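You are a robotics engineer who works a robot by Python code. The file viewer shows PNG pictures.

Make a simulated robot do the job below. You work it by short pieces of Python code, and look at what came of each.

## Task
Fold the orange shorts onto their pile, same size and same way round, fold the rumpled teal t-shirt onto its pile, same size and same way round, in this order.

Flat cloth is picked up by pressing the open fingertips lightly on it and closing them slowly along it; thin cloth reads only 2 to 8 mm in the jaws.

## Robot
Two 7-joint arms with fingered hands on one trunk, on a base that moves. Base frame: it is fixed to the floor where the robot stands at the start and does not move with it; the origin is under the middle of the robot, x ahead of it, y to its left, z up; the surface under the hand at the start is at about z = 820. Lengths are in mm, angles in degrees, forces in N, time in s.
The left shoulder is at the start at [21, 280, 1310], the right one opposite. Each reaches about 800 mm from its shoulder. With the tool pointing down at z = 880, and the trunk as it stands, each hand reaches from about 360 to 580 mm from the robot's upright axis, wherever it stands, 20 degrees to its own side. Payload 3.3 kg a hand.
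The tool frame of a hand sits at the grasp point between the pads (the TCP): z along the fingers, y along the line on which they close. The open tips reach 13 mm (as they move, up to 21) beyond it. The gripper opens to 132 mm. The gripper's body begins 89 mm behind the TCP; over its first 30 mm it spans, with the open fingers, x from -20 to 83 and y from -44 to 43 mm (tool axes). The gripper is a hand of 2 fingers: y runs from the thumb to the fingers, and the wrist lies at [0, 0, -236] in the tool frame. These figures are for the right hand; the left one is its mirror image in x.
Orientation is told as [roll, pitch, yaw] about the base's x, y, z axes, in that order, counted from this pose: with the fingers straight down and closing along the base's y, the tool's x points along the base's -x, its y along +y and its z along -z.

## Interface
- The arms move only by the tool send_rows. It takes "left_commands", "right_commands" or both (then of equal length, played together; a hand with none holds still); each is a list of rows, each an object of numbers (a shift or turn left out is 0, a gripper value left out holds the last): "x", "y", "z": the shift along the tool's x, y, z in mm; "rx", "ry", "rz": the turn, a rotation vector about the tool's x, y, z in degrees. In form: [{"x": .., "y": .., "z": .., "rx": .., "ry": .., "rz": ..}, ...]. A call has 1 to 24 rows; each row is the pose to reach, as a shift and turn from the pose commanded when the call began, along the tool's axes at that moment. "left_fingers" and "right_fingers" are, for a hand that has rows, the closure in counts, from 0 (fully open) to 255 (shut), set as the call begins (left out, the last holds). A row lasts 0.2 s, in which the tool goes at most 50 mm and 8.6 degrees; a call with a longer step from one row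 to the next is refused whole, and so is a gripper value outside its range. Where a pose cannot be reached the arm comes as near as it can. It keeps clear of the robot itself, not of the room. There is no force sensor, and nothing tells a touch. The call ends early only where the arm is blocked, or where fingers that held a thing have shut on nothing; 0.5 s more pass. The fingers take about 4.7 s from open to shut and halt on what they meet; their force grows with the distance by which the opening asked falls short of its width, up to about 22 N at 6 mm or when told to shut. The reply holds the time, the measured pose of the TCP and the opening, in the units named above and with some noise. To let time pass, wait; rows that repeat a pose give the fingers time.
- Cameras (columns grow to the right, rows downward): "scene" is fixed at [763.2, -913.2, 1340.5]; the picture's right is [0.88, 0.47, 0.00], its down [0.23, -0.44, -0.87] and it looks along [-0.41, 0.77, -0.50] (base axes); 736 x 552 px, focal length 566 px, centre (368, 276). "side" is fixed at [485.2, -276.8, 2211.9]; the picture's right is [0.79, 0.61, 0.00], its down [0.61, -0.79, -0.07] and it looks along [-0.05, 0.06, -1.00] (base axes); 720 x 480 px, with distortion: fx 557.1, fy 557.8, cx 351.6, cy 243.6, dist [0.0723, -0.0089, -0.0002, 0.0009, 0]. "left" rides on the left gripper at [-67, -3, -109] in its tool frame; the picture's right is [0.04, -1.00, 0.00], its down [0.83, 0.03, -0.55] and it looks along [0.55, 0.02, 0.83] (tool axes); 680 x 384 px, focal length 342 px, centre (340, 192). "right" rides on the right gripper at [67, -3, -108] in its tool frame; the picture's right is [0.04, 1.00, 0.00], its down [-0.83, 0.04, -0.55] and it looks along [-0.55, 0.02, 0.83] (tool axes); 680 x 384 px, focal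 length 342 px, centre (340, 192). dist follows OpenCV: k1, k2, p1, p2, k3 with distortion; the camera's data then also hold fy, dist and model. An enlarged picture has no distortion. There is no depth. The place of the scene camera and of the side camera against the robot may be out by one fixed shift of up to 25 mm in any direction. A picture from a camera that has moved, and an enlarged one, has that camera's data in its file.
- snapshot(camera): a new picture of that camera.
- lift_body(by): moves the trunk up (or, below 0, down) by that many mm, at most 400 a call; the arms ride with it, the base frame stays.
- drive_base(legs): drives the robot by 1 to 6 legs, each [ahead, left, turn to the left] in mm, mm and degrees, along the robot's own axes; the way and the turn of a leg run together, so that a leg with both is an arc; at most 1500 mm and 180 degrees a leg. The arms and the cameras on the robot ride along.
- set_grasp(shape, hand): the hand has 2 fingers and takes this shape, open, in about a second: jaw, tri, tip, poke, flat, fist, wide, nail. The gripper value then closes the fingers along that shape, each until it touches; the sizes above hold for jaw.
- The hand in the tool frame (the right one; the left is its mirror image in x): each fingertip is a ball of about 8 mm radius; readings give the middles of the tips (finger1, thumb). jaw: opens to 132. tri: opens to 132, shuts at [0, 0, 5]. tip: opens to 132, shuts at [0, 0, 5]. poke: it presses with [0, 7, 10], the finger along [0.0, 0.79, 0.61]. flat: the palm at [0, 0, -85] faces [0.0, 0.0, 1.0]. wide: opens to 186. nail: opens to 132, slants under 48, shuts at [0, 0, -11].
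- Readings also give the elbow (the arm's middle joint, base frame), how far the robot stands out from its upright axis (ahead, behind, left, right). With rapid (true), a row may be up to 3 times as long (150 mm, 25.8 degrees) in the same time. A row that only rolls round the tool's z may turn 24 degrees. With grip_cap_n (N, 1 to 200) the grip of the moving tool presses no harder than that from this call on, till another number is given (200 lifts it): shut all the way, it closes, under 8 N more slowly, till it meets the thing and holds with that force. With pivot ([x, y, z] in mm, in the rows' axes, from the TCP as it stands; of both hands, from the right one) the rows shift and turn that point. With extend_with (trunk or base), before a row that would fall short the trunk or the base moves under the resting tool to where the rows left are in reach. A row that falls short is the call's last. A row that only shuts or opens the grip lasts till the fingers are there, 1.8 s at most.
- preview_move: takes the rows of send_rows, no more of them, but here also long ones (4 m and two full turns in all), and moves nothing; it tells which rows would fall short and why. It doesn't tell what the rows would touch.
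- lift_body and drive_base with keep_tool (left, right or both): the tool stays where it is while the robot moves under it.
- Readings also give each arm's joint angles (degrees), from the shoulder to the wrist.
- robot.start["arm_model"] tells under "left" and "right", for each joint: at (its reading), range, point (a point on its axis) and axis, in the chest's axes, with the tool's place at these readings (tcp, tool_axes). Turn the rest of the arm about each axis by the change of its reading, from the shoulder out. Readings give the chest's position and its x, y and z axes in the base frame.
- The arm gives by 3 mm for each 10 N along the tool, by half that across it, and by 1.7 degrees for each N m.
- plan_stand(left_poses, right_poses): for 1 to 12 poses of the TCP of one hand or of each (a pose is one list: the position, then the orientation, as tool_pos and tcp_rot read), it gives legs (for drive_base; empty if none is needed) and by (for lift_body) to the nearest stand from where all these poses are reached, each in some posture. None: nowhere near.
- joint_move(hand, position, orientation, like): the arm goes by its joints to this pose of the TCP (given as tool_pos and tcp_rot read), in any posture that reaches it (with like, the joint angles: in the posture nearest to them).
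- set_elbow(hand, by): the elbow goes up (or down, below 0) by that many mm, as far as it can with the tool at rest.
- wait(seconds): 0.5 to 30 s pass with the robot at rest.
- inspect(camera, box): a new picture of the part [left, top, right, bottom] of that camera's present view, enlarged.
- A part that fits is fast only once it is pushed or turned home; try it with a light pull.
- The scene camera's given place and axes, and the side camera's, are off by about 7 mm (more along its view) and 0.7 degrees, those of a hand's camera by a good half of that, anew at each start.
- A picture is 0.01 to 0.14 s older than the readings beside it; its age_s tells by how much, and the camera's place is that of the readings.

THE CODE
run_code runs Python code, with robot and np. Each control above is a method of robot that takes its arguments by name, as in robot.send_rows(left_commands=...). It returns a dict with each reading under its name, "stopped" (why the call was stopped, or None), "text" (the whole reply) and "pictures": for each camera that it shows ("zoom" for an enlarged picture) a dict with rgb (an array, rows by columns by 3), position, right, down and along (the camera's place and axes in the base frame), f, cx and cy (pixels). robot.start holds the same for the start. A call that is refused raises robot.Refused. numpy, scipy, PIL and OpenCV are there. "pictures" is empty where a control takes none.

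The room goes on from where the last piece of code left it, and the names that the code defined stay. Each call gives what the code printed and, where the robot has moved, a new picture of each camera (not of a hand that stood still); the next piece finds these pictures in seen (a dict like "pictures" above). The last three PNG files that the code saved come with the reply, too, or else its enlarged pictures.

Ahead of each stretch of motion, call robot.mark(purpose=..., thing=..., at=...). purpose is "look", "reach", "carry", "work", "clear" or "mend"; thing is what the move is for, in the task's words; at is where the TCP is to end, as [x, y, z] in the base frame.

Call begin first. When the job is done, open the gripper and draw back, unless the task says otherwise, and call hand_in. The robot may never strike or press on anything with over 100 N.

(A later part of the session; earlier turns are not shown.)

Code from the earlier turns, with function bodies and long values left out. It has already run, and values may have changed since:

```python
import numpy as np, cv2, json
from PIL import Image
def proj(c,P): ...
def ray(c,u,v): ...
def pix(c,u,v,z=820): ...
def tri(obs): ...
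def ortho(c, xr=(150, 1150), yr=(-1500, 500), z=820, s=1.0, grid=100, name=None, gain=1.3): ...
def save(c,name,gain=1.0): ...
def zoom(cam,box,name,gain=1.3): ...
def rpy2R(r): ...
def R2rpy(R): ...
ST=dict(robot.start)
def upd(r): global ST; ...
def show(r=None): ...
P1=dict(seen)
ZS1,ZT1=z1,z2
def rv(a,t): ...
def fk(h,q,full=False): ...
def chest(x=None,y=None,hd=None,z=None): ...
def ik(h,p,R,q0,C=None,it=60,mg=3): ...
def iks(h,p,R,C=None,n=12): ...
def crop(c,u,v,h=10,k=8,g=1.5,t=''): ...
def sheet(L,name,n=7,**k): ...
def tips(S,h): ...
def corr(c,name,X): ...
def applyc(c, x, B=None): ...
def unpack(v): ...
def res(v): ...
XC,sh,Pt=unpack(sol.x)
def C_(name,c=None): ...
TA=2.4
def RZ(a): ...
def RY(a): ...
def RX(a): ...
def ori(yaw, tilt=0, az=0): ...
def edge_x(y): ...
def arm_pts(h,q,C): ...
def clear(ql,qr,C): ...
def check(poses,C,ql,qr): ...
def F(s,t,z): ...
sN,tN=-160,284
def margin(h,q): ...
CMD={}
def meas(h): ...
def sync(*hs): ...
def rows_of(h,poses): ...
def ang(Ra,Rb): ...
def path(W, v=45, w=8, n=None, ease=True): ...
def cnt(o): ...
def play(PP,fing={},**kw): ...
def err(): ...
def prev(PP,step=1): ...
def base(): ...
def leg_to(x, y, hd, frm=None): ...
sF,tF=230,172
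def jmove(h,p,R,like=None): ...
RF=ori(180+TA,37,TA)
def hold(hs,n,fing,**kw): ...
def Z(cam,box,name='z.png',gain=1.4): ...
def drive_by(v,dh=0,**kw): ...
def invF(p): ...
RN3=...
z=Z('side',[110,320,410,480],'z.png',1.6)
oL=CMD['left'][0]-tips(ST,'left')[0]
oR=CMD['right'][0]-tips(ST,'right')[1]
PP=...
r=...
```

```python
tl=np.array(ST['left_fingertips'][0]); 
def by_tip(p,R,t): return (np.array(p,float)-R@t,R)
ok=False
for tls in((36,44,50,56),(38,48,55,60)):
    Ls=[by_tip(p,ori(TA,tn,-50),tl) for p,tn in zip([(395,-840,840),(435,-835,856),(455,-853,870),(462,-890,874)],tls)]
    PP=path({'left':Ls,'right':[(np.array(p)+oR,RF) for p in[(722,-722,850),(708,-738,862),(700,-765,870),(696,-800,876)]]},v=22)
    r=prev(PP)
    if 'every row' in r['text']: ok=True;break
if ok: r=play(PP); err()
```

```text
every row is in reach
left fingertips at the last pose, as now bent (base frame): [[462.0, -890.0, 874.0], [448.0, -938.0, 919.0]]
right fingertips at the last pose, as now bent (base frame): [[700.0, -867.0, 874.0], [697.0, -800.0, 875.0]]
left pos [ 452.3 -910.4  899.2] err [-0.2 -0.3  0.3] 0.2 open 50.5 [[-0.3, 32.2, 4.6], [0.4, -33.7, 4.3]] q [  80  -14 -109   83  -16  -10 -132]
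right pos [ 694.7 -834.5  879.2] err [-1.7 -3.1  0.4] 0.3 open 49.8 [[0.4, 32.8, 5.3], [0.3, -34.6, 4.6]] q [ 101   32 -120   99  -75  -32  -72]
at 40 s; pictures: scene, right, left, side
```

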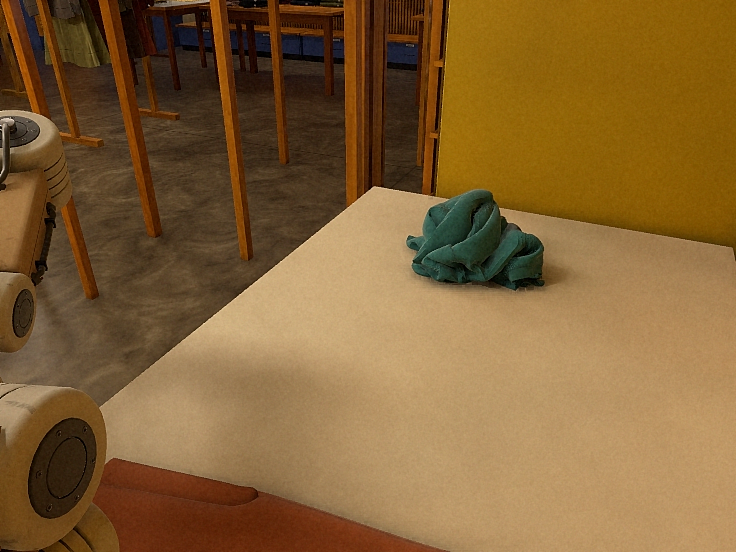

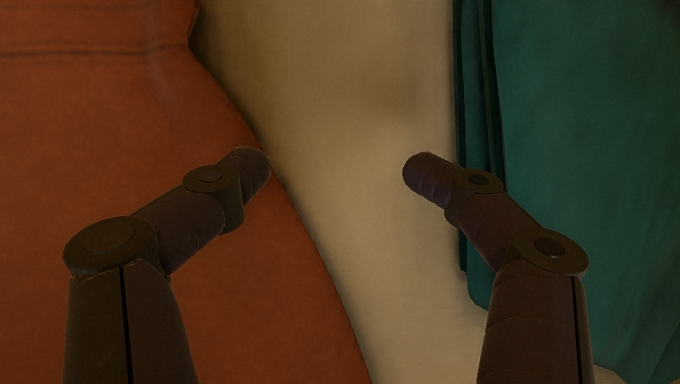

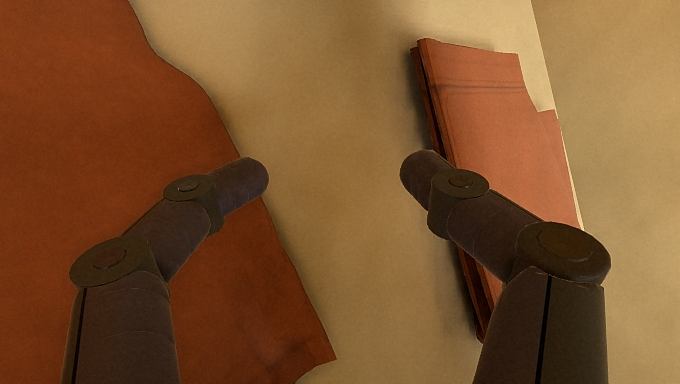

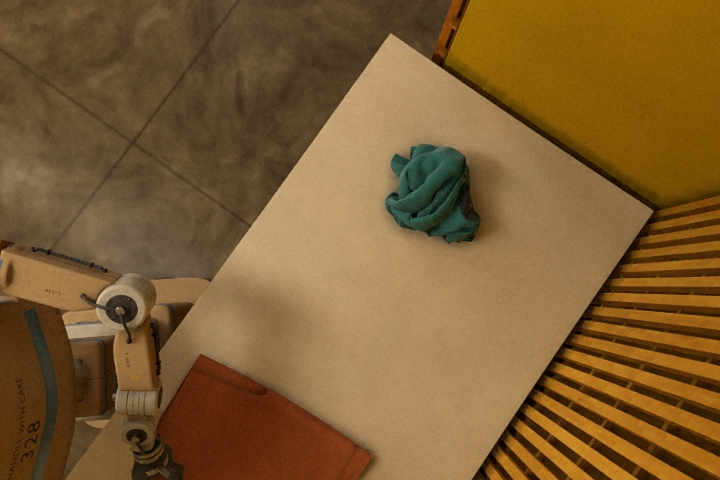

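```python
P4=dict(seen); S4=dict(ST)
def camrel(h,c,S):
    p=np.array(S[h+'_tool_pos']); R=rpy2R(S[h+'_tcp_rot']); return {k:R.T@(c[k]-(p if k=='position' else 0)) for k in('position','right','down','along')}
CR={h:camrel(h,C_(h),ST) for h in('left','right')}
def simcam(h,p,R):
    c={k:R@v for k,v in CR[h].items()}; c['position']=c['position']+p; c.update(f=341.5,cx=340,cy=192); return c
polys=[[(290,-1080,845),(555,-1080,845),(555,-1280,845),(480,-1400,845),(290,-1380,845)],[(610,-900,850),(960,-880,850),(990,-1150,850),(650,-1190,850)],[(305,-630,825),(790,-565,825),(800,-770,825),(335,-930,825)]]
def sim(h,p,R):
    im=(seen[h]['rgb']*1.0).astype(np.uint8).copy(); c=simcam(h,np.array(p,float),R)
    for P in polys: cv2.polylines(im,[proj(c,np.array(P,float)).round().astype(np.int32)],True,(0,255,255),2)
    return im
Image.fromarray(np.vstack([np.hstack([sim('right',(400,-1130,1230),ori(145,30,-35)),sim('right',(430,-1100,1250),ori(160,25,-20))]),np.hstack([sim('left',(470,-620,1100),ori(60,10,60)),sim('left',(420,-650,1100),ori(20,25,0))])])).save('a.png')
```

```text
at 40 s; pictures: a.png
```

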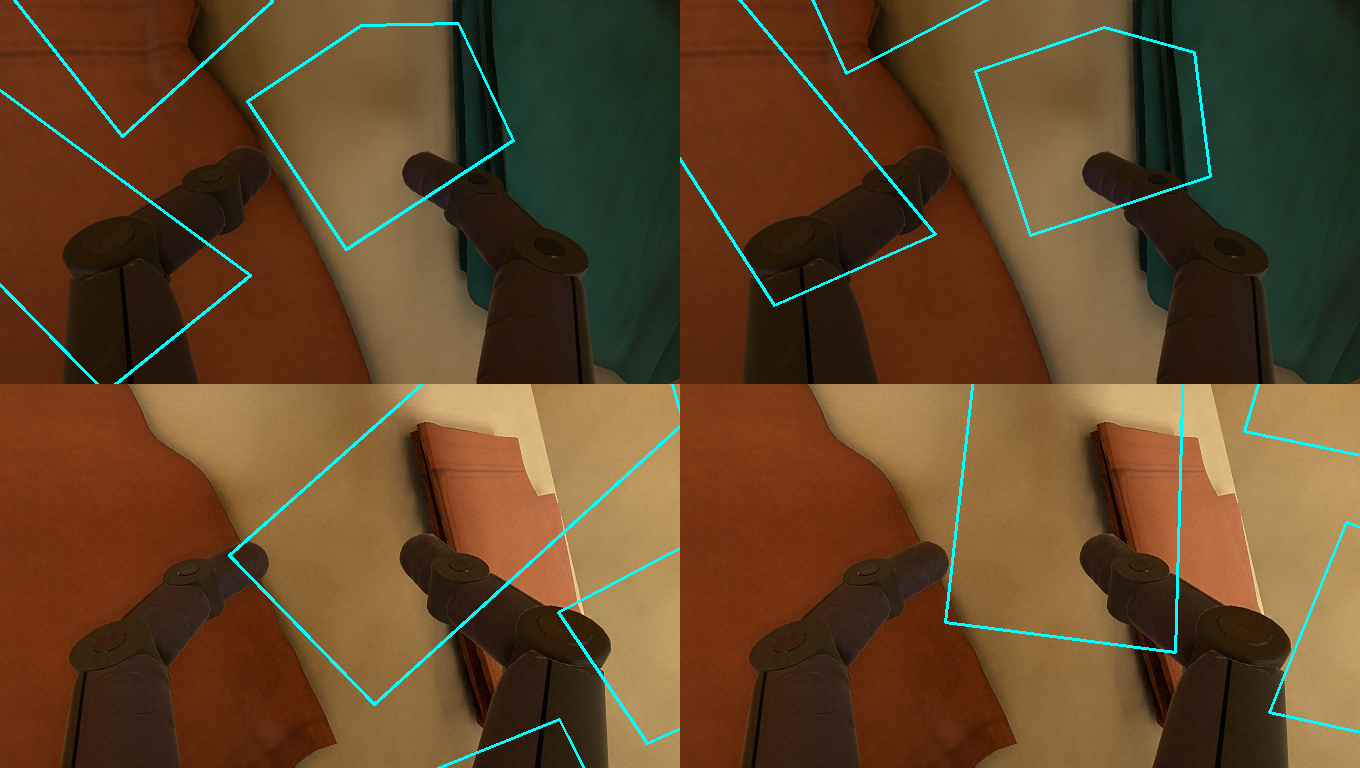

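```python
def pre(p,R,B):
    # pose now that becomes (p,R) once the base stands at B
    x,y,h=base(); Rr=RZ(h-B[2]); return (np.array([x,y,0])+Rr@(np.array(p,float)-[B[0],B[1],0]),Rr@R)
B=(edge_x(-760)-150,-760,TA)
pl=pre((490,-570,1080),ori(90+TA,0),B); pr=pre((430,-1120,1170),ori(140,28,-35),B)
print(pl[0],pr[0])
cl_,cr_=CMD['left'],CMD['right']
robot.mark(purpose='clear',thing='orange shorts',at=[float(a) for a in pl[0]])
PP=path({'left':[(cl_[0]+[-20,60,70],ori(15,40,-50)),pl],'right':[(cr_[0]+[-20,5,70],RF),pr]},v=48,w=8.3)
r=prev(PP)
```

```text
[ 276.11667113 -482.7837986  1080.        ] [ 578.89025726 -945.84767706 1170.        ]
right hand would fall short: row 19 (row 19: joint 1, 5 at its end (1 is at the shoulder); short by 8.0 mm and 0.0 degrees; another posture of the arm reaches the last pose; with extend_with the robot looks for a place from which the rows are in reach)
left fingertips at the last pose, as now bent (base frame): [[252.0, -504.0, 1075.0], [301.0, -460.0, 1076.0]]
right fingertips at the last pose, as now bent (base frame): [[580.0, -982.0, 1163.0], [579.0, -915.0, 1167.0]]
at 40 s; pictures: scene, side
```

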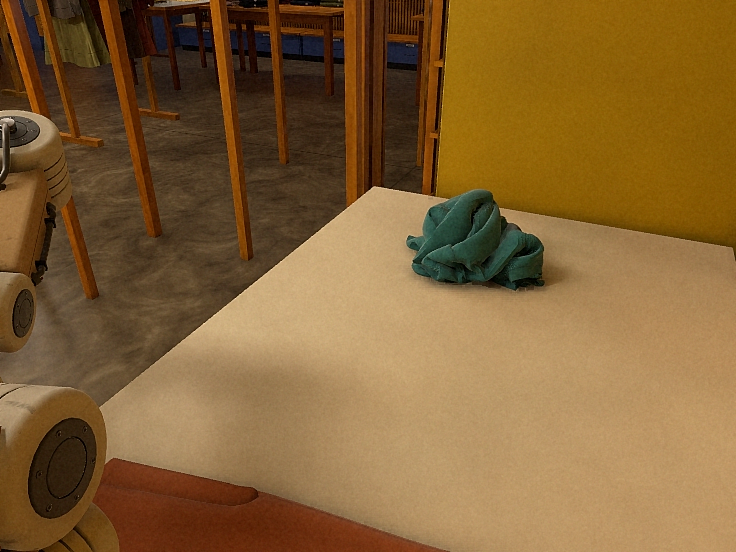

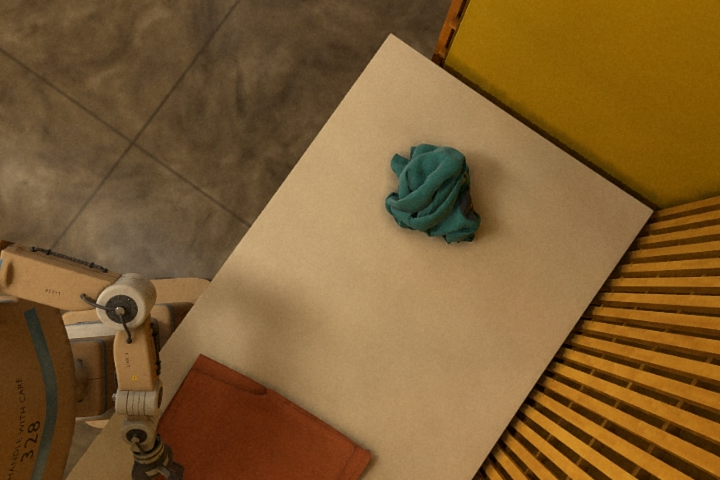

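```python
pr=pre((435,-1120,1150),ori(140,32,-35),B)
PP=path({'left':[(cl_[0]+[-20,60,70],ori(15,40,-50)),pl],'right':[(cr_[0]+[-20,5,70],RF),pr]},v=48,w=8.3)
r=prev(PP)
def drive_to(x,y,hd,**kw):
    lg=leg_to(x,y,hd); r=upd(robot.drive_base(legs=[[float(a) for a in lg]],**kw))
    if r['stopped']: print('STOPPED',r['stopped'])
    sync(); print('base',np.round(base(),1)); return r
if 'every row' in r['text']:
    r=play(PP); err()
    robot.mark(purpose='reach',thing='orange shorts',at=[490,-570,1080])
    r=drive_to(*B); err()
```

```text
every row is in reach
left fingertips at the last pose, as now bent (base frame): [[252.0, -504.0, 1075.0], [301.0, -460.0, 1076.0]]
right fingertips at the last pose, as now bent (base frame): [[584.0, -978.0, 1143.0], [584.0, -911.0, 1147.0]]
left pos [ 275.7 -483.5 1079.5] err [-0.4 -0.7 -0.5] 0.2 open 50.5 [[0.0, 33.1, 4.5], [0.4, -33.7, 4.3]] q [ 137   10 -124   84  -70   47  -21]
right pos [ 581.  -945.8 1150.2] err [-1.8 -3.1  0.2] 0.1 open 49.8 [[0.4, 32.8, 5.3], [0.3, -34.6, 4.6]] q [ 168   40 -126  134  -84   24  -62]
base [  78.2 -758.4    2. ]
left pos [ 492.8 -572.3 1079.5] err [0. 0. 0.] 0.0 open 50.5 [[0.0, 33.1, 4.5], [0.4, -33.7, 4.3]] q [ 137   10 -124   84  -70   46  -21]
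right pos [  431.4 -1123.1  1150.6] err [0. 0. 0.] 0.0 open 49.8 [[0.4, 32.8, 5.3], [0.3, -34.6, 4.6]] q [ 168   40 -126  135  -84   24  -62]
at 47 s; pictures: scene, right, left, side
```

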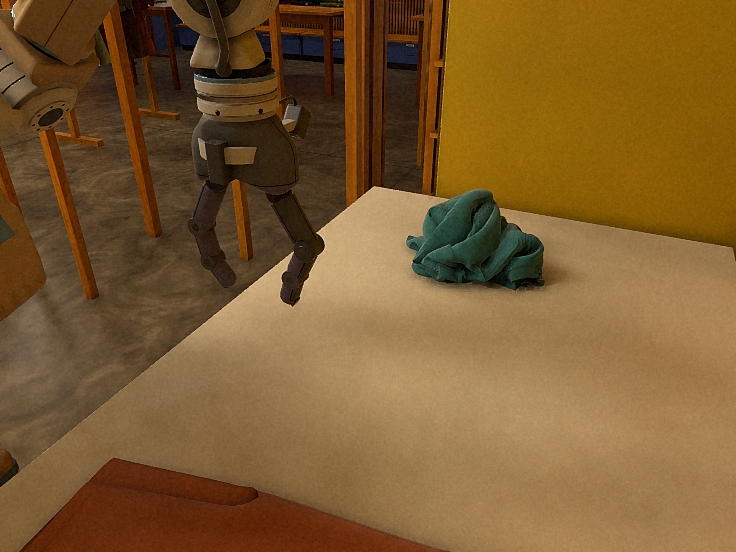

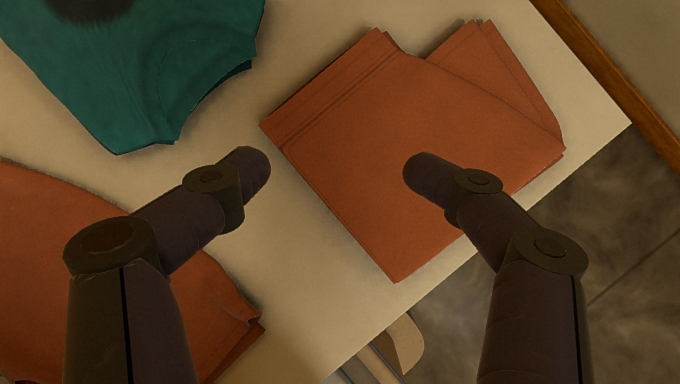

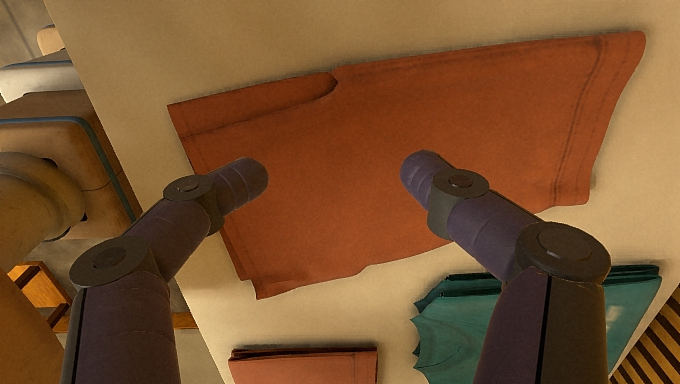

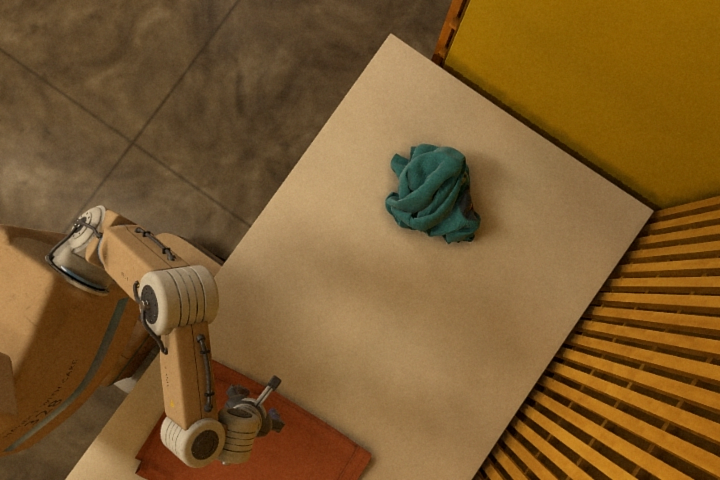

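```python
P5=dict(seen); S5=dict(ST)
cr5=C_('right'); cl5=C_('left'); cr1=C_('right',P1['right']); cl4=C_('left',P4['left'])
print('wall',[pix(cr5,*p,0) for p in((530,0),(679,175))], 'table corner',pix(cr5,632,122,820))
print('pile waist-fold corner',tri([(cr5,259,124),(cr1,245,186),(cl4,428,39),(cl5,377,350)]))
print('waist outer',tri([(cr5,376,27),(cl4,517,54)]))
print('near fold corner',tri([(cr5,395,283),(cl5,229,361)]))
cs=applyc(ZT1,XC['right'])
print('tee corners',tri([(cr5,116,154),(cr1,356,233)]),tri([(cr5,177,141),(cr1,309,216)]),tri([(cr5,251,59),(cr1,217,222)]))
ortho(cr5,xr=(230,650),yr=(-1480,-1000),s=2,z=850,grid=50,name='a.png',gain=1.6)
ortho(cl5,xr=(250,850),yr=(-1000,-520),s=1.6,z=827,grid=50,name='b.png',gain=1.6)
z=Z('right',[240,10,600,300],'c.png',1.6)
```

```text
wall [array([  539.4, -2053.1,     0. ]), array([ -299.4, -2093.6,     0. ])] table corner [  259.6 -1465.3   820. ]
pile waist-fold corner (array([  553.6, -1080.9,   842.8]), [array([0.3, 0.5]), array([-0.1, -0.6]), array([-8.4,  0.6]), array([0. , 4.3])])
waist outer (array([  556.7, -1270.3,   846.9]), [array([-0.1, -0.1]), array([0. , 0.1])])
near fold corner (array([  288.9, -1092.9,   845.9]), [array([-0.1, -0.1]), array([-0.2,  0. ])])
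tee corners (array([ 642.8, -907.6,  833.7]), [array([0.5, 0.1]), array([0.2, 0.3])]) (array([ 601.3, -985.7,  846.7]), [array([-0.1,  0. ]), array([-0.1, -0.1])]) (array([  617.9, -1125.1,   854.2]), [array([1.6, 0.4]), array([0.8, 1. ])])
at 47 s; pictures: a.png, b.png, c.png
```

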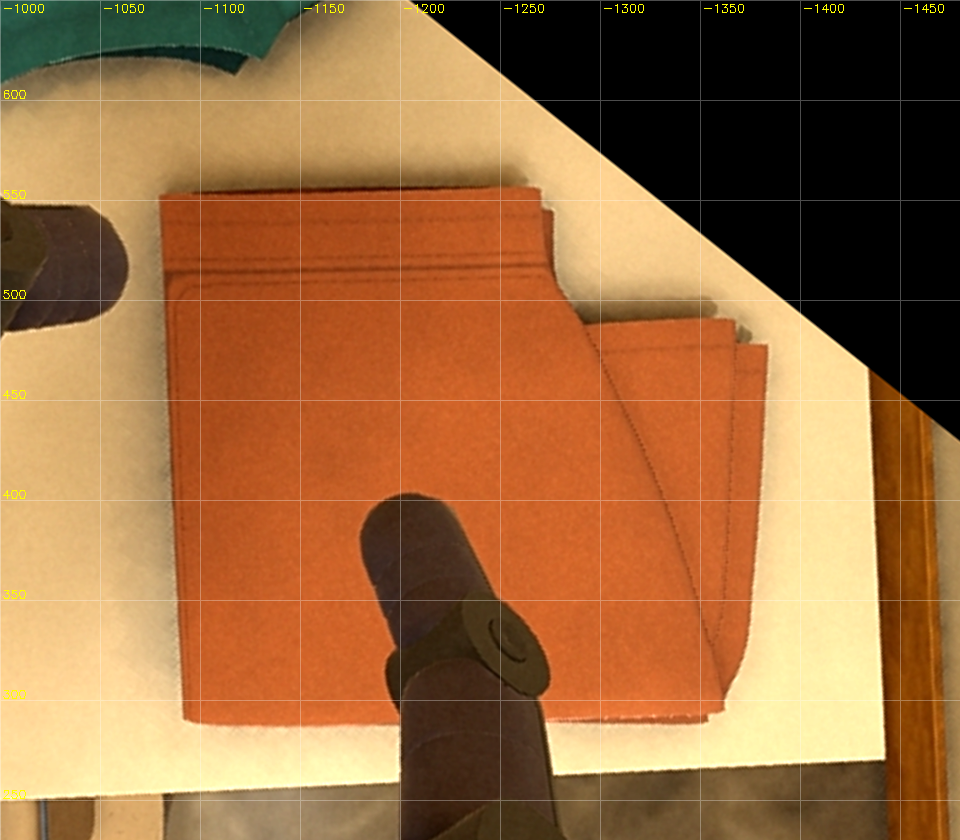

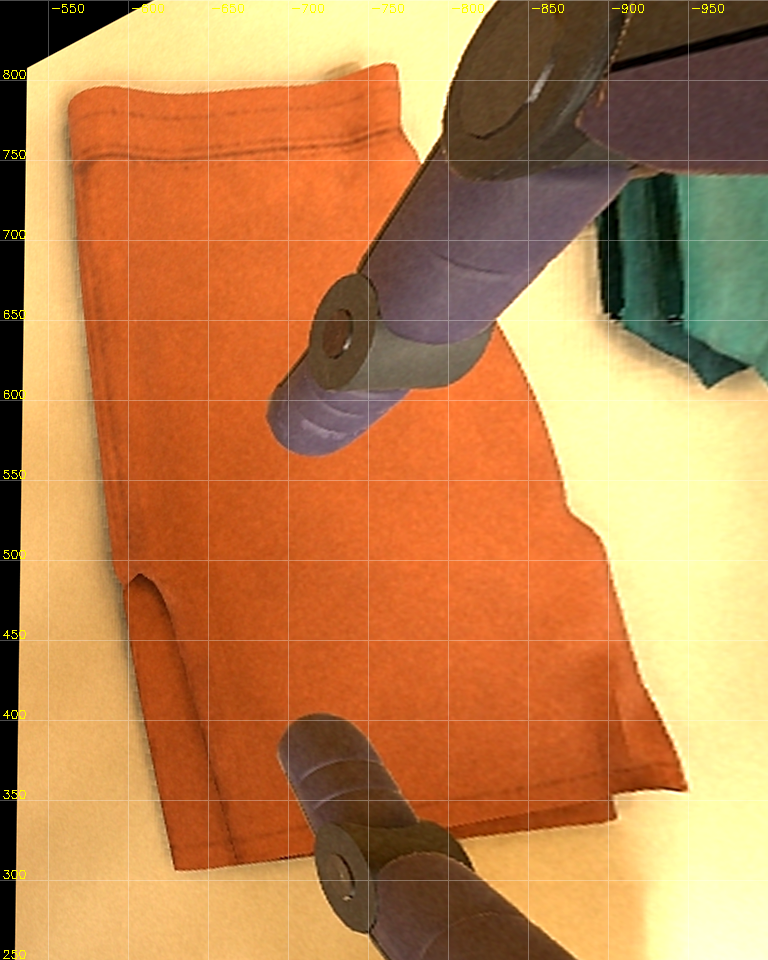

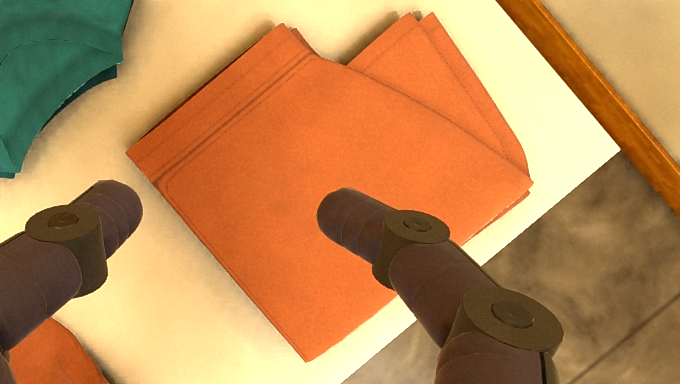

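```python
top=np.array([(790,-562),(803,-765),(767,-770),(650,-830),(600,-853),(530,-875),(515,-895),(420,-922),(356,-948),(311,-669),(470,-630),(490,-606),(487,-594)],float)
bot=np.array([(790,-562),(795,-750),(755,-752),(600,-835),(515,-855),(495,-873),(338,-905),(306,-629),(487,-594)],float)
pile=np.array([(289,-1093),(553,-1080),(556,-1270),(510,-1278),(489,-1292),(490,-1368),(478,-1384),(330,-1375),(290,-1358)],float)
def ras(P,off): 
    m=np.zeros((700,700),np.uint8); cv2.fillPoly(m,[np.round(P-off)[:,::-1].astype(np.int32)],1); return m
pts=np.argwhere(ras(top,[250,-1100])|ras(bot,[250,-1100]))[::3]+[250,-1100.]
pm=ras(pile,[100,-1600]); r2=lambda a:RZ(a)[:2,:2]
out=[]
for xl in(508,516,524):
  for al in(6,3.5,1,-1.5,8.5,11):
    n=r2(al)@[1,0]; a=np.array([xl,-590.]); d=(pts-a)@n
    q=np.where((d<0)[:,None],pts-2*d[:,None]*n-8*n,pts); q=q[(q-a)@n>-1]
    best=None
    for ro in(-6,-4.5,-3,-1.5,0,1.5):
        w=(q-q.mean(0))@r2(ro).T+np.argwhere(pm).mean(0); m=np.zeros_like(pm); m[w[:,0].round().astype(int),w[:,1].round().astype(int)]=1
        m=cv2.morphologyEx(m,cv2.MORPH_CLOSE,np.ones((5,5),np.uint8)); iou=(m&pm).sum()/(m|pm).sum(); e=w@r2(2.4)
        if best is None or iou>best[0]: best=(round(iou,3),ro,np.round(np.ptp(e,axis=0)),m)
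    print(xl,al,best[:3]); out.append(best[3])
print('pile',np.ptp(pile@r2(2.4),axis=0))
Image.fromarray(np.vstack([np.hstack([(np.dstack([m,pm,pm*0])*255)[520:140:-1,560:180:-1][::2,::2] for m in out[i:i+6]]) for i in(0,6,12)])).save('a.png')
```

```text
508 6 (np.float64(0.838), -4.5, array([289., 342.]))
508 3.5 (np.float64(0.815), 0, array([288., 361.]))
508 1 (np.float64(0.778), 1.5, array([293., 379.]))
508 -1.5 (np.float64(0.74), 1.5, array([306., 391.]))
508 8.5 (np.float64(0.859), -3, array([284., 323.]))
508 11 (np.float64(0.853), -3, array([284., 320.]))
516 6 (np.float64(0.848), -1.5, array([276., 342.]))
516 3.5 (np.float64(0.824), -3, array([286., 356.]))
516 1 (np.float64(0.795), 1.5, array([285., 379.]))
516 -1.5 (np.float64(0.754), 1.5, array([298., 391.]))
516 8.5 (np.float64(0.87), -3, array([276., 323.]))
516 11 (np.float64(0.864), -4.5, array([276., 321.]))
524 6 (np.float64(0.86), -1.5, array([269., 341.]))
524 3.5 (np.float64(0.835), -6, array([292., 361.]))
524 1 (np.float64(0.807), -1.5, array([284., 373.]))
524 -1.5 (np.float64(0.77), 1.5, array([290., 392.]))
524 8.5 (np.float64(0.878), -3, array([268., 323.]))
524 11 (np.float64(0.855), -6, array([268., 322.]))
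pile [274.41073605 300.59266632]
at 47 s; pictures: a.png
```

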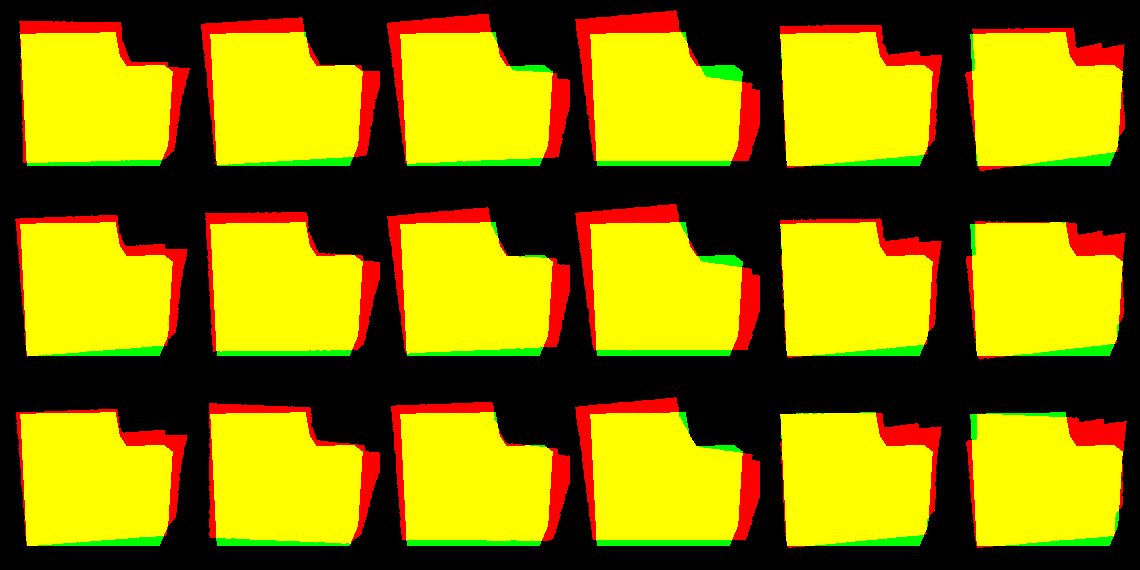

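```python
al=8.5; RG=ori(90+al,0)
def onl(y,z): return np.array([522+(-590-y)*np.tan(np.radians(al)),y,z])
robot.mark(purpose='reach',thing='orange shorts',at=[float(a) for a in onl(-622,834)])
PP=path({'left':[(onl(-615,960),RG),(onl(-622,875),RG),(onl(-622,850),RG)],'right':[(onl(-880,985),ori(105,8,-35)),(onl(-826,880),RG),(onl(-826,850),RG)]})
r=prev(PP)
if 'every row' in r['text']: r=play(PP); err()
```

```text
every row is in reach
left fingertips at the last pose, as now bent (base frame): [[494.0, -628.0, 845.0], [561.0, -618.0, 846.0]]
right fingertips at the last pose, as now bent (base frame): [[525.0, -832.0, 844.0], [591.0, -822.0, 845.0]]
left pos [ 527.3 -622.8  849.2] err [ 0.5 -0.8 -0.8] 0.1 open 50.5 [[0.0, 33.1, 4.5], [0.4, -33.7, 4.3]] q [ 104    0 -128   71  -57   23  -10]
right pos [ 557.7 -826.   849.5] err [ 0.4  0.  -0.5] 0.2 open 49.8 [[0.4, 32.8, 5.3], [0.3, -34.6, 4.6]] q [ 100  -12 -130   50  -60   32  -29]
at 49 s; pictures: scene, right, left, side
```

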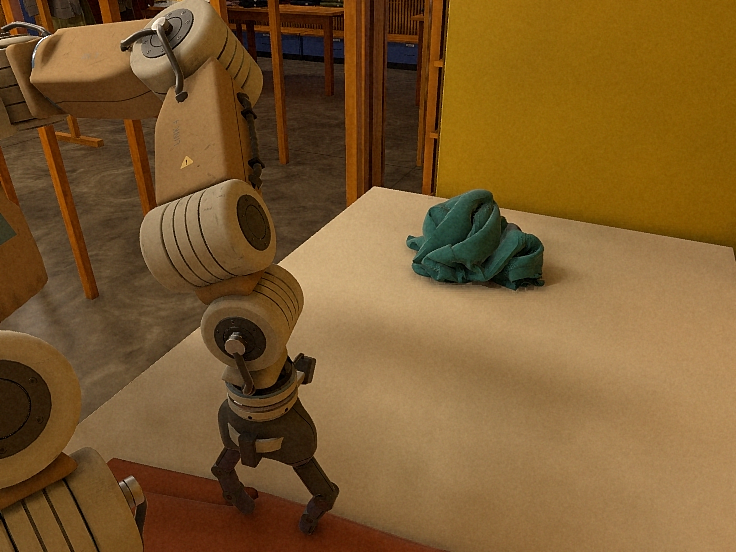

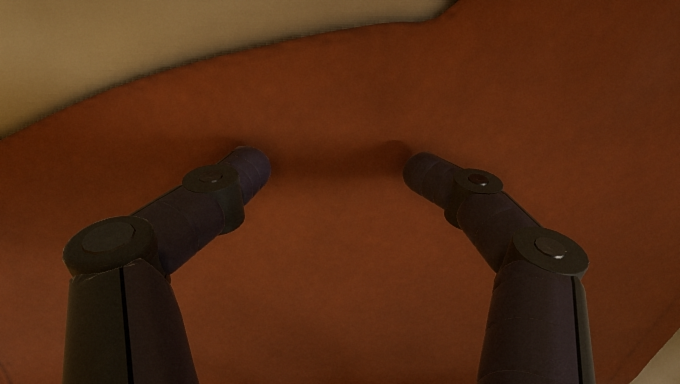

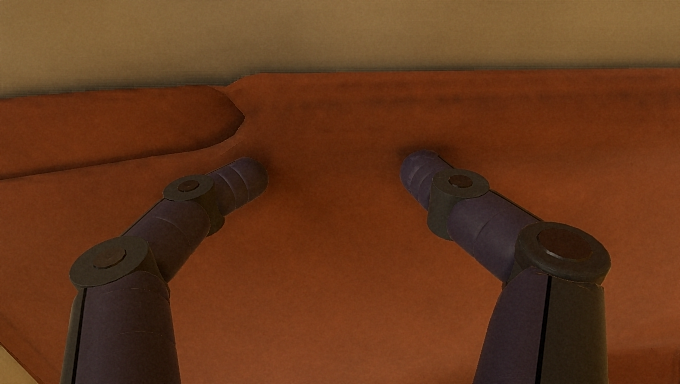

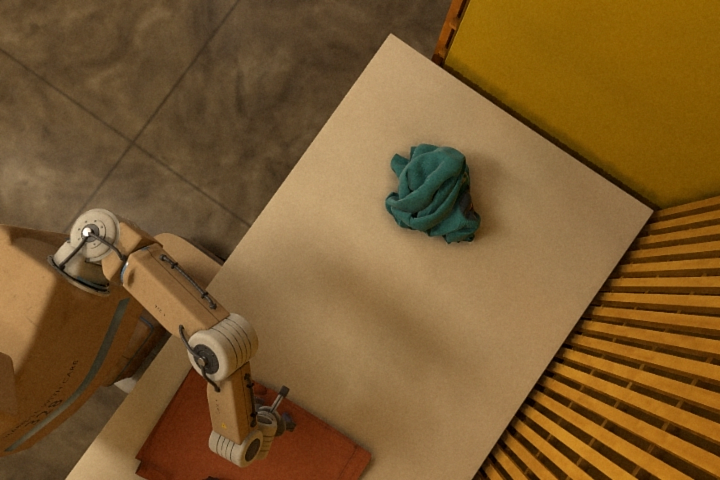

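```python
PP=path({'left':[(onl(-624,834),RG)],'right':[(onl(-826,834),RG)]},n=3)
r=play(PP); err()
r=hold(['left','right'],2,{'left':255,'right':255}); err()
```

```text
left pos [ 527.3 -624.   837.1] err [0.2 0.  3.1] 0.1 open 51.2 [[0.0, 33.1, 4.5], [-0.1, -33.1, 3.8]] q [ 102   -1 -128   69  -56   23  -10]
right pos [ 558.2 -825.7  837.6] err [0.9 0.3 3.6] 0.1 open 50.8 [[-0.3, 33.7, 5.0], [0.3, -34.6, 4.6]] q [  97  -13 -132   48  -59   32  -29]
left pos [ 527.4 -624.5  836.5] err [ 0.3 -0.5  2.5] 0.4 open 15.5 [[-0.1, 21.8, 2.2], [0.0, -0.1, 1.0]] q [ 102   -1 -128   69  -56   23  -10]
right pos [ 558.1 -825.5  836.1] err [0.8 0.5 2.1] 0.2 open 15.2 [[0.6, 22.7, 3.7], [-0.3, 1.3, 1.6]] q [  97  -13 -132   47  -59   32  -29]
at 54 s; pictures: scene, right, left, side
```

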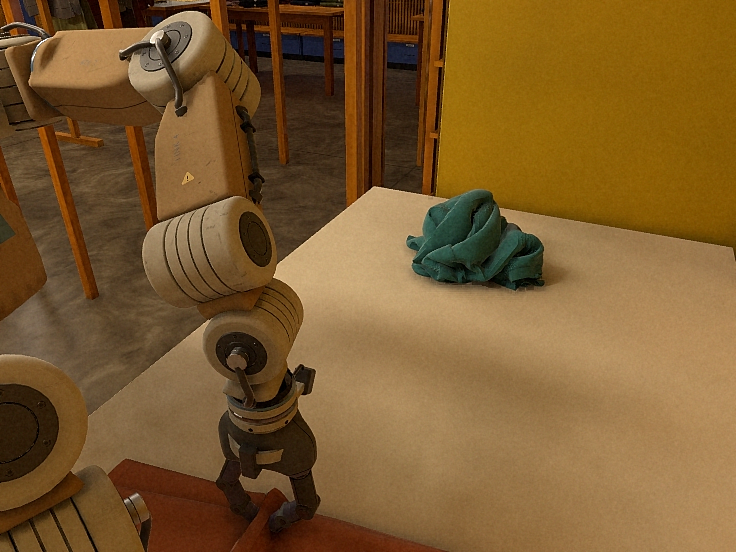

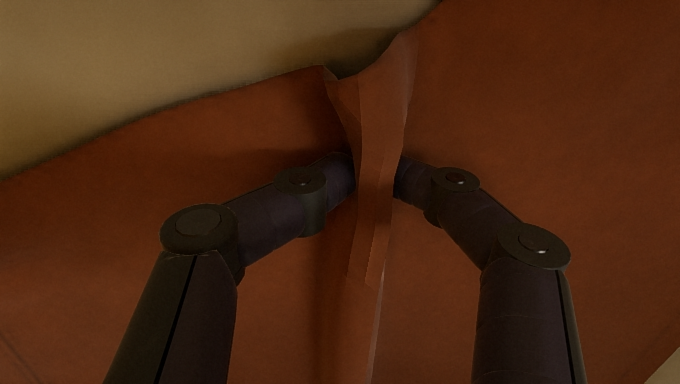

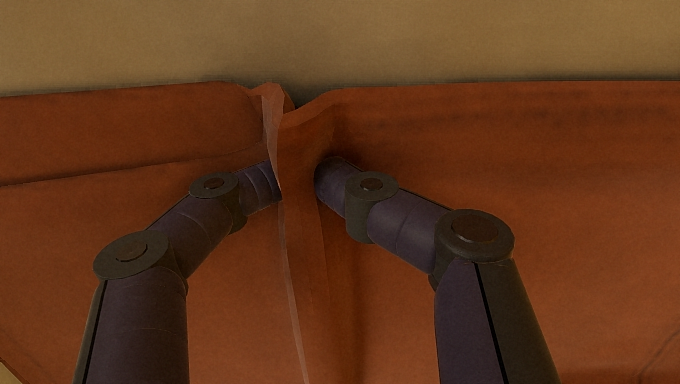

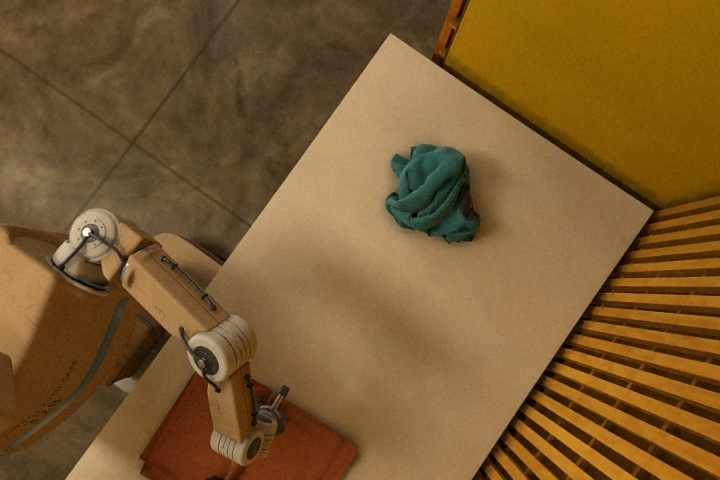

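```python
a2=4.5; RL=ori(90+a2,40,a2)
dLR=np.linalg.norm(CMD['left'][0]-CMD['right'][0]); print(dLR)
def pair(x,z,y0=-1117): 
    u=RZ(a2)@np.array([1,0,0]); p=np.array([303,y0,z])+u*(x-303); return p,p+RZ(a2)@np.array([0,-dLR,0])
C=chest(-50,-1215,TA,1390)
check([(pair(x,z)[0],RL,pair(x,z)[1],RL) for x,z in((450,1160),(570,1150),(450,1000),(303,873),(250,880))],C,ST['left_joint angles'],ST['right_joint angles'])
robot.mark(purpose='carry',thing='orange shorts',at=[303,-1117,873])
PP=path({h:[(CMD[h][0]+[0,0,135],CMD[h][1])] for h in('left','right')},v=30)
r=play(PP); err()
```

```text
204.24343782854052
[0. 0. 0. 0.] [ 117   -2 -123  100  -62  -18   13] [ 113    8 -118  104  -62  -23    2] [ 89.  52.  76. 363.]
[0. 0. 0. 0.] [ 107   -7 -130   61  -49   -5  -13] [ 105    1 -123   63  -49   -9  -25] [100.  57.  70. 353.]
[0. 0. 0. 0.] [  93   -7 -134   85  -51  -34    6] [  90    4 -128   89  -46  -39   -9] [ 97.  64.  82. 203.]
[0. 0. 0. 0.] [  67  -16 -141   84  -61  -55   26] [  68   -1 -138   93  -45  -64    3] [66. 28. 52. 76.]
[0. 0. 0. 0.] [  61  -19 -138   88  -81  -61   44] [  58    4 -126   99  -64  -78    9] [43.  3. 32. 83.]
left pos [ 527.1 -624.7  968.5] err [ 0.  -0.7 -0.5] 0.2 open 13.9 [[-0.5, 20.2, 3.4], [0.5, -0.6, 2.0]] q [ 118    1 -122   73  -67   34  -12]
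right pos [ 557.6 -826.6  968.8] err [ 0.3 -0.6 -0.2] 0.1 open 13.2 [[0.3, 22.0, 2.7], [-0.2, 2.0, 2.9]] q [ 115  -11 -127   53  -69   43  -32]
at 56 s; pictures: scene, right, left, side
```

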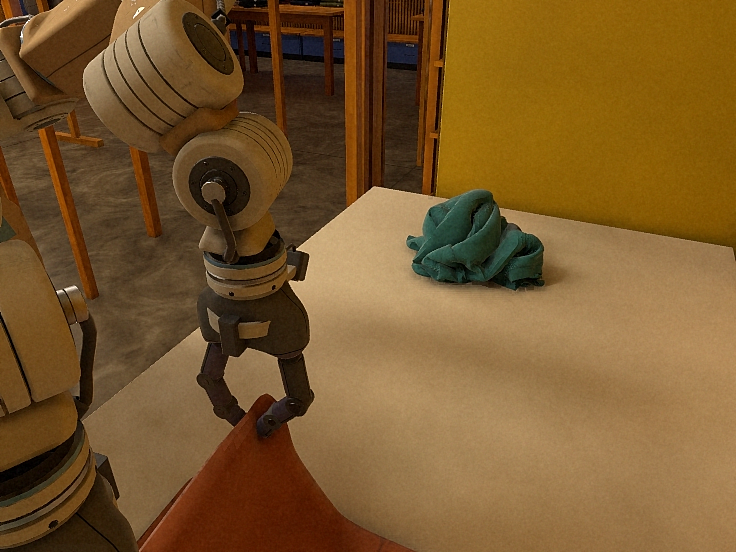

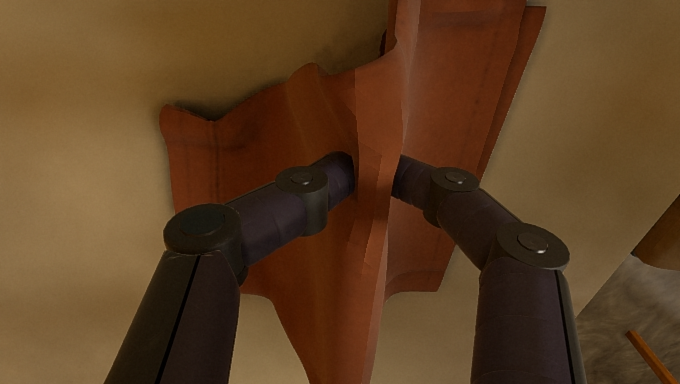

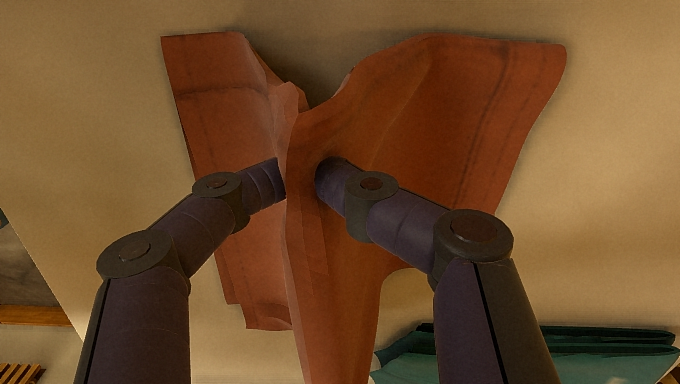

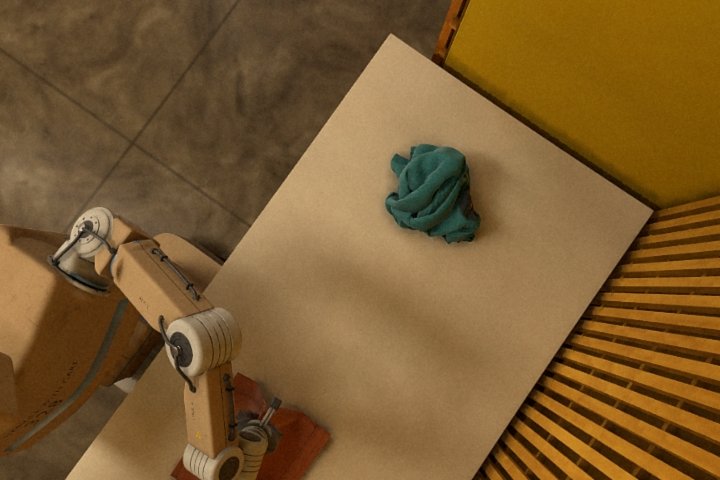

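```python
r=upd(robot.lift_body(by=195)); sync(); err()
zz=Z('scene',[0,100,500,552],'a.png',1.5)
r=drive_to(-90,-1218,TA); err()
```

```text
left pos [ 528.5 -624.7 1162.6] err [0. 0. 0.] 0.0 open 13.9 [[-0.5, 20.2, 3.4], [0.5, -0.6, 2.0]] q [ 110    2 -111   66  -80   26  -21]
right pos [ 558.2 -826.7 1162.4] err [0. 0. 0.] 0.0 open 12.9 [[0.3, 22.0, 2.7], [-0.2, 2.0, 2.9]] q [ 113  -12 -129   51  -68   45  -32]
base [  -92.6 -1215.      2.2]
left pos [  359.4 -1079.8  1164. ] err [0. 0. 0.] 0.0 open 13.9 [[-0.5, 20.2, 3.4], [0.5, -0.6, 2.0]] q [ 110    2 -111   66  -80   27  -21]
right pos [  389.9 -1281.9  1163.4] err [0. 0. 0.] 0.0 open 12.9 [[0.3, 22.0, 2.7], [0.4, 0.7, 3.1]] q [ 113  -12 -129   51  -68   45  -32]
at 65 s; pictures: scene, right, left, side, a.png
```

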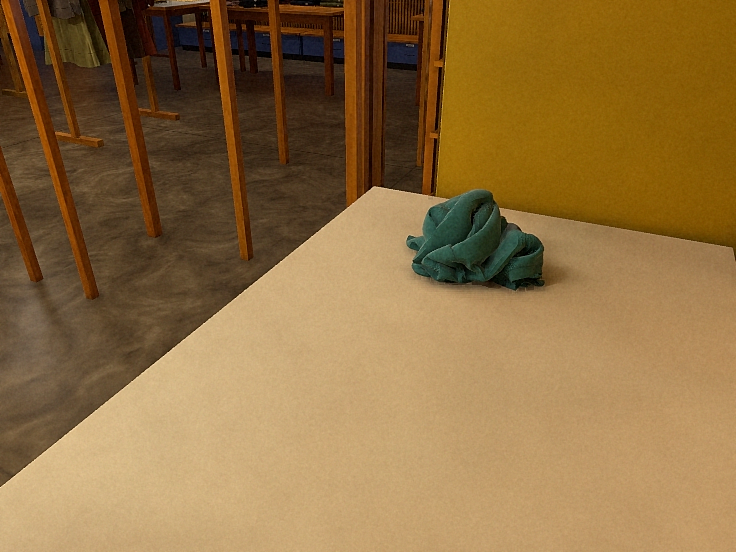

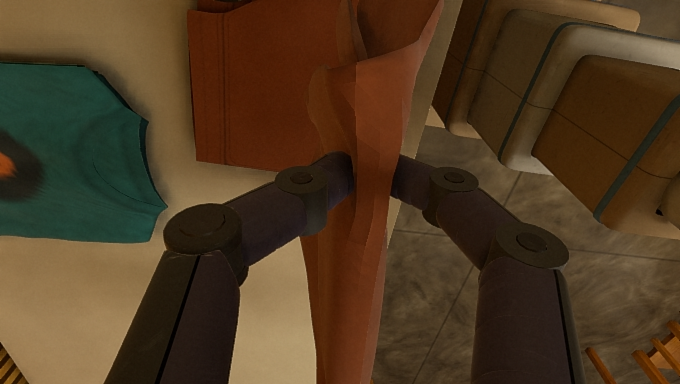

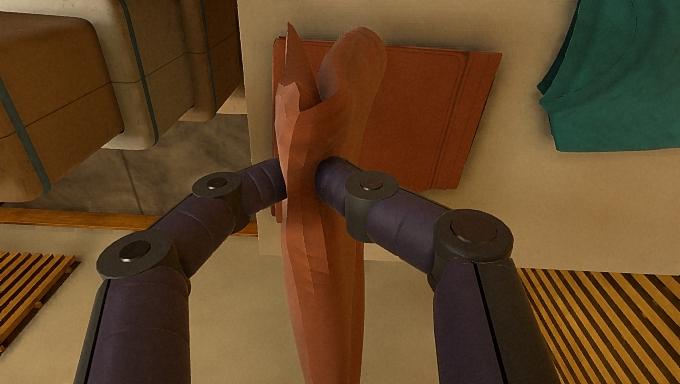

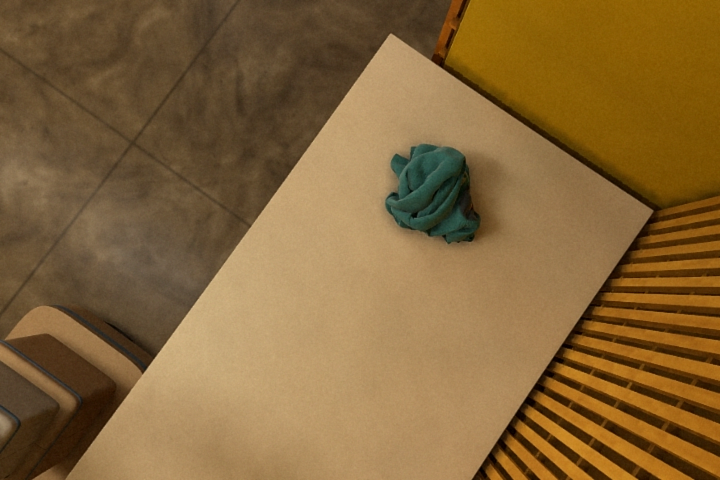

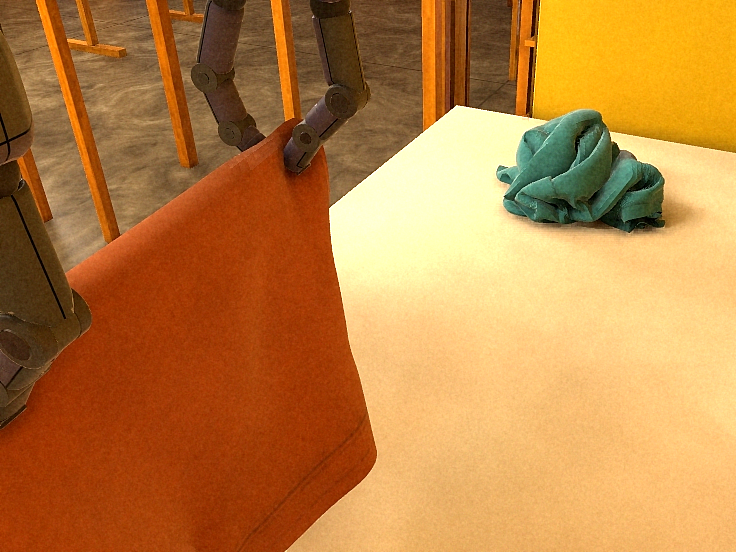

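```python
P6=dict(seen)
RLa=ori(90+a2,33,a2)
W=[(pair(500,1165),RLa),(pair(552,1125),RL),(pair(540,1090),RL),(pair(440,995),RL)]
PP=path({'left':[(p[0],R) for p,R in W],'right':[(p[1],R) for p,R in W]},v=30)
r=prev(PP)
if 'every row' in r['text']: r=play(PP); err()
```

```text
every row is in reach
left fingertips at the last pose, as now bent (base frame): [[426.0, -1108.0, 979.0], [441.0, -1107.0, 994.0]]
right fingertips at the last pose, as now bent (base frame): [[441.0, -1311.0, 979.0], [457.0, -1309.0, 993.0]]
left pos [  438.7 -1107.    994.8] err [-0.9 -0.7 -0.2] 0.3 open 12.2 [[0.0, 20.1, 2.9], [0.2, -0.7, 3.3]] q [  85   -1 -122   76  -51  -37  -11]
right pos [  453.6 -1310.    994.6] err [-2.  -0.1 -0.4] 0.4 open 10.9 [[0.2, 21.5, 3.8], [0.0, -0.1, 4.1]] q [  87    5 -125   81  -43  -36  -19]
at 70 s; pictures: scene, right, left, side
```

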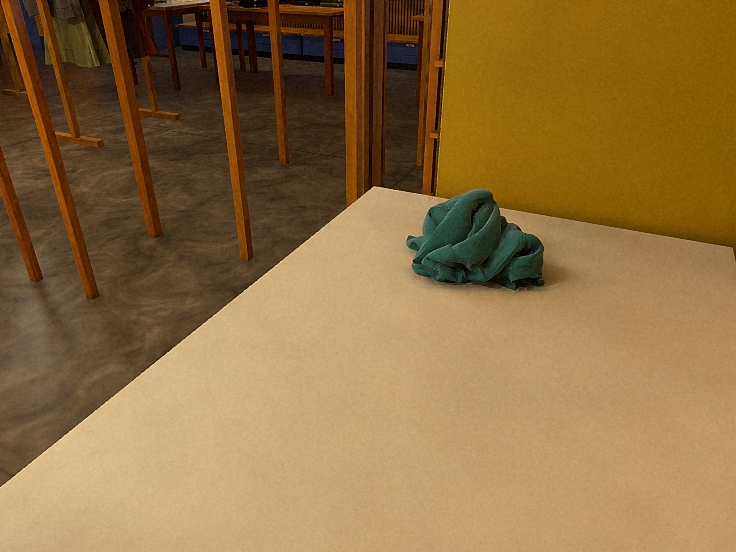

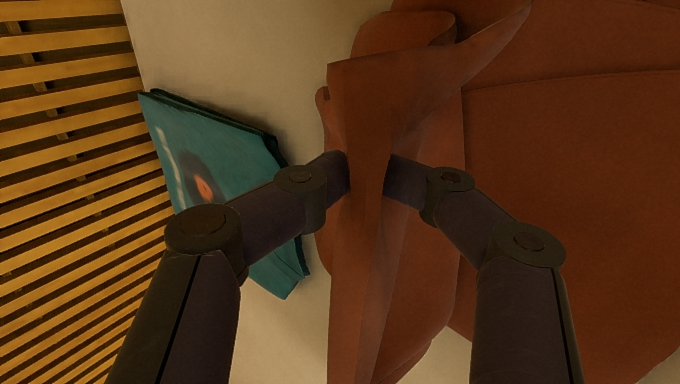

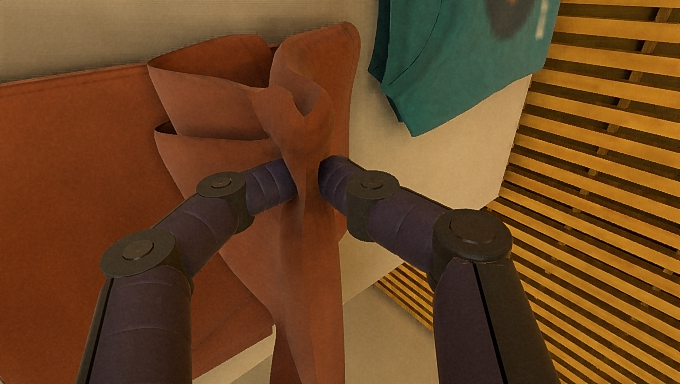

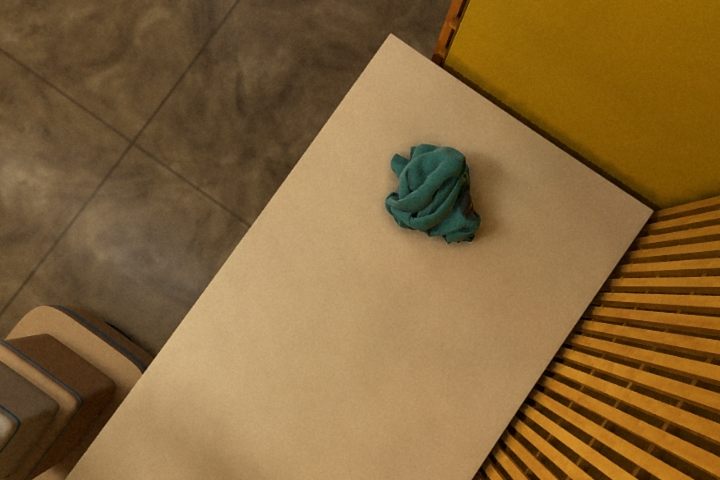

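```python
cl=C_('left'); cr=C_('right')
print('pile left edge',pix(cl,0,85,843),pix(cl,140,67,843))
print('waist corner',[pix(cl,357,27,z) for z in(850,865,880)],'hem',pix(cl,268,40,852))
print('right waist',pix(cr,320,90,865),'hem',pix(cr,385,12,850))
W=[(pair(360,920),RL),(pair(318,885),RL),(pair(303,874),RL)]
PP=path({'left':[(p[0],R) for p,R in W],'right':[(p[1],R) for p,R in W]},v=28)
r=prev(PP)
if 'every row' in r['text']: r=play(PP); err()
```

```text
pile left edge [  351.6 -1089.2   843. ] [  414.5 -1087.6   843. ]
waist corner [array([  580.9, -1073. ,   850. ]), array([  567. , -1071.2,   865. ]), array([  553.1, -1069.4,   880. ])] hem [  495.9 -1077.2   852. ]
right waist [  576.4 -1275.8   865. ] hem [  533.7 -1341.4   850. ]
every row is in reach
left fingertips at the last pose, as now bent (base frame): [[290.0, -1119.0, 860.0], [306.0, -1117.0, 873.0]]
right fingertips at the last pose, as now bent (base frame): [[305.0, -1321.0, 859.0], [322.0, -1320.0, 872.0]]
left pos [  302.7 -1117.8   874.7] err [-0.3 -0.8  0.7] 0.4 open 11.9 [[0.0, 20.1, 2.9], [0.2, -0.7, 3.3]] q [  64   -4 -128   81  -49  -60   -3]
right pos [  318.9 -1320.6   875.3] err [-0.1  0.   1.3] 0.4 open 10.6 [[0.2, 21.5, 3.8], [-0.2, -1.7, 3.8]] q [  66    7 -130   89  -32  -62  -21]
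at 73 s; pictures: scene, right, left, side
```

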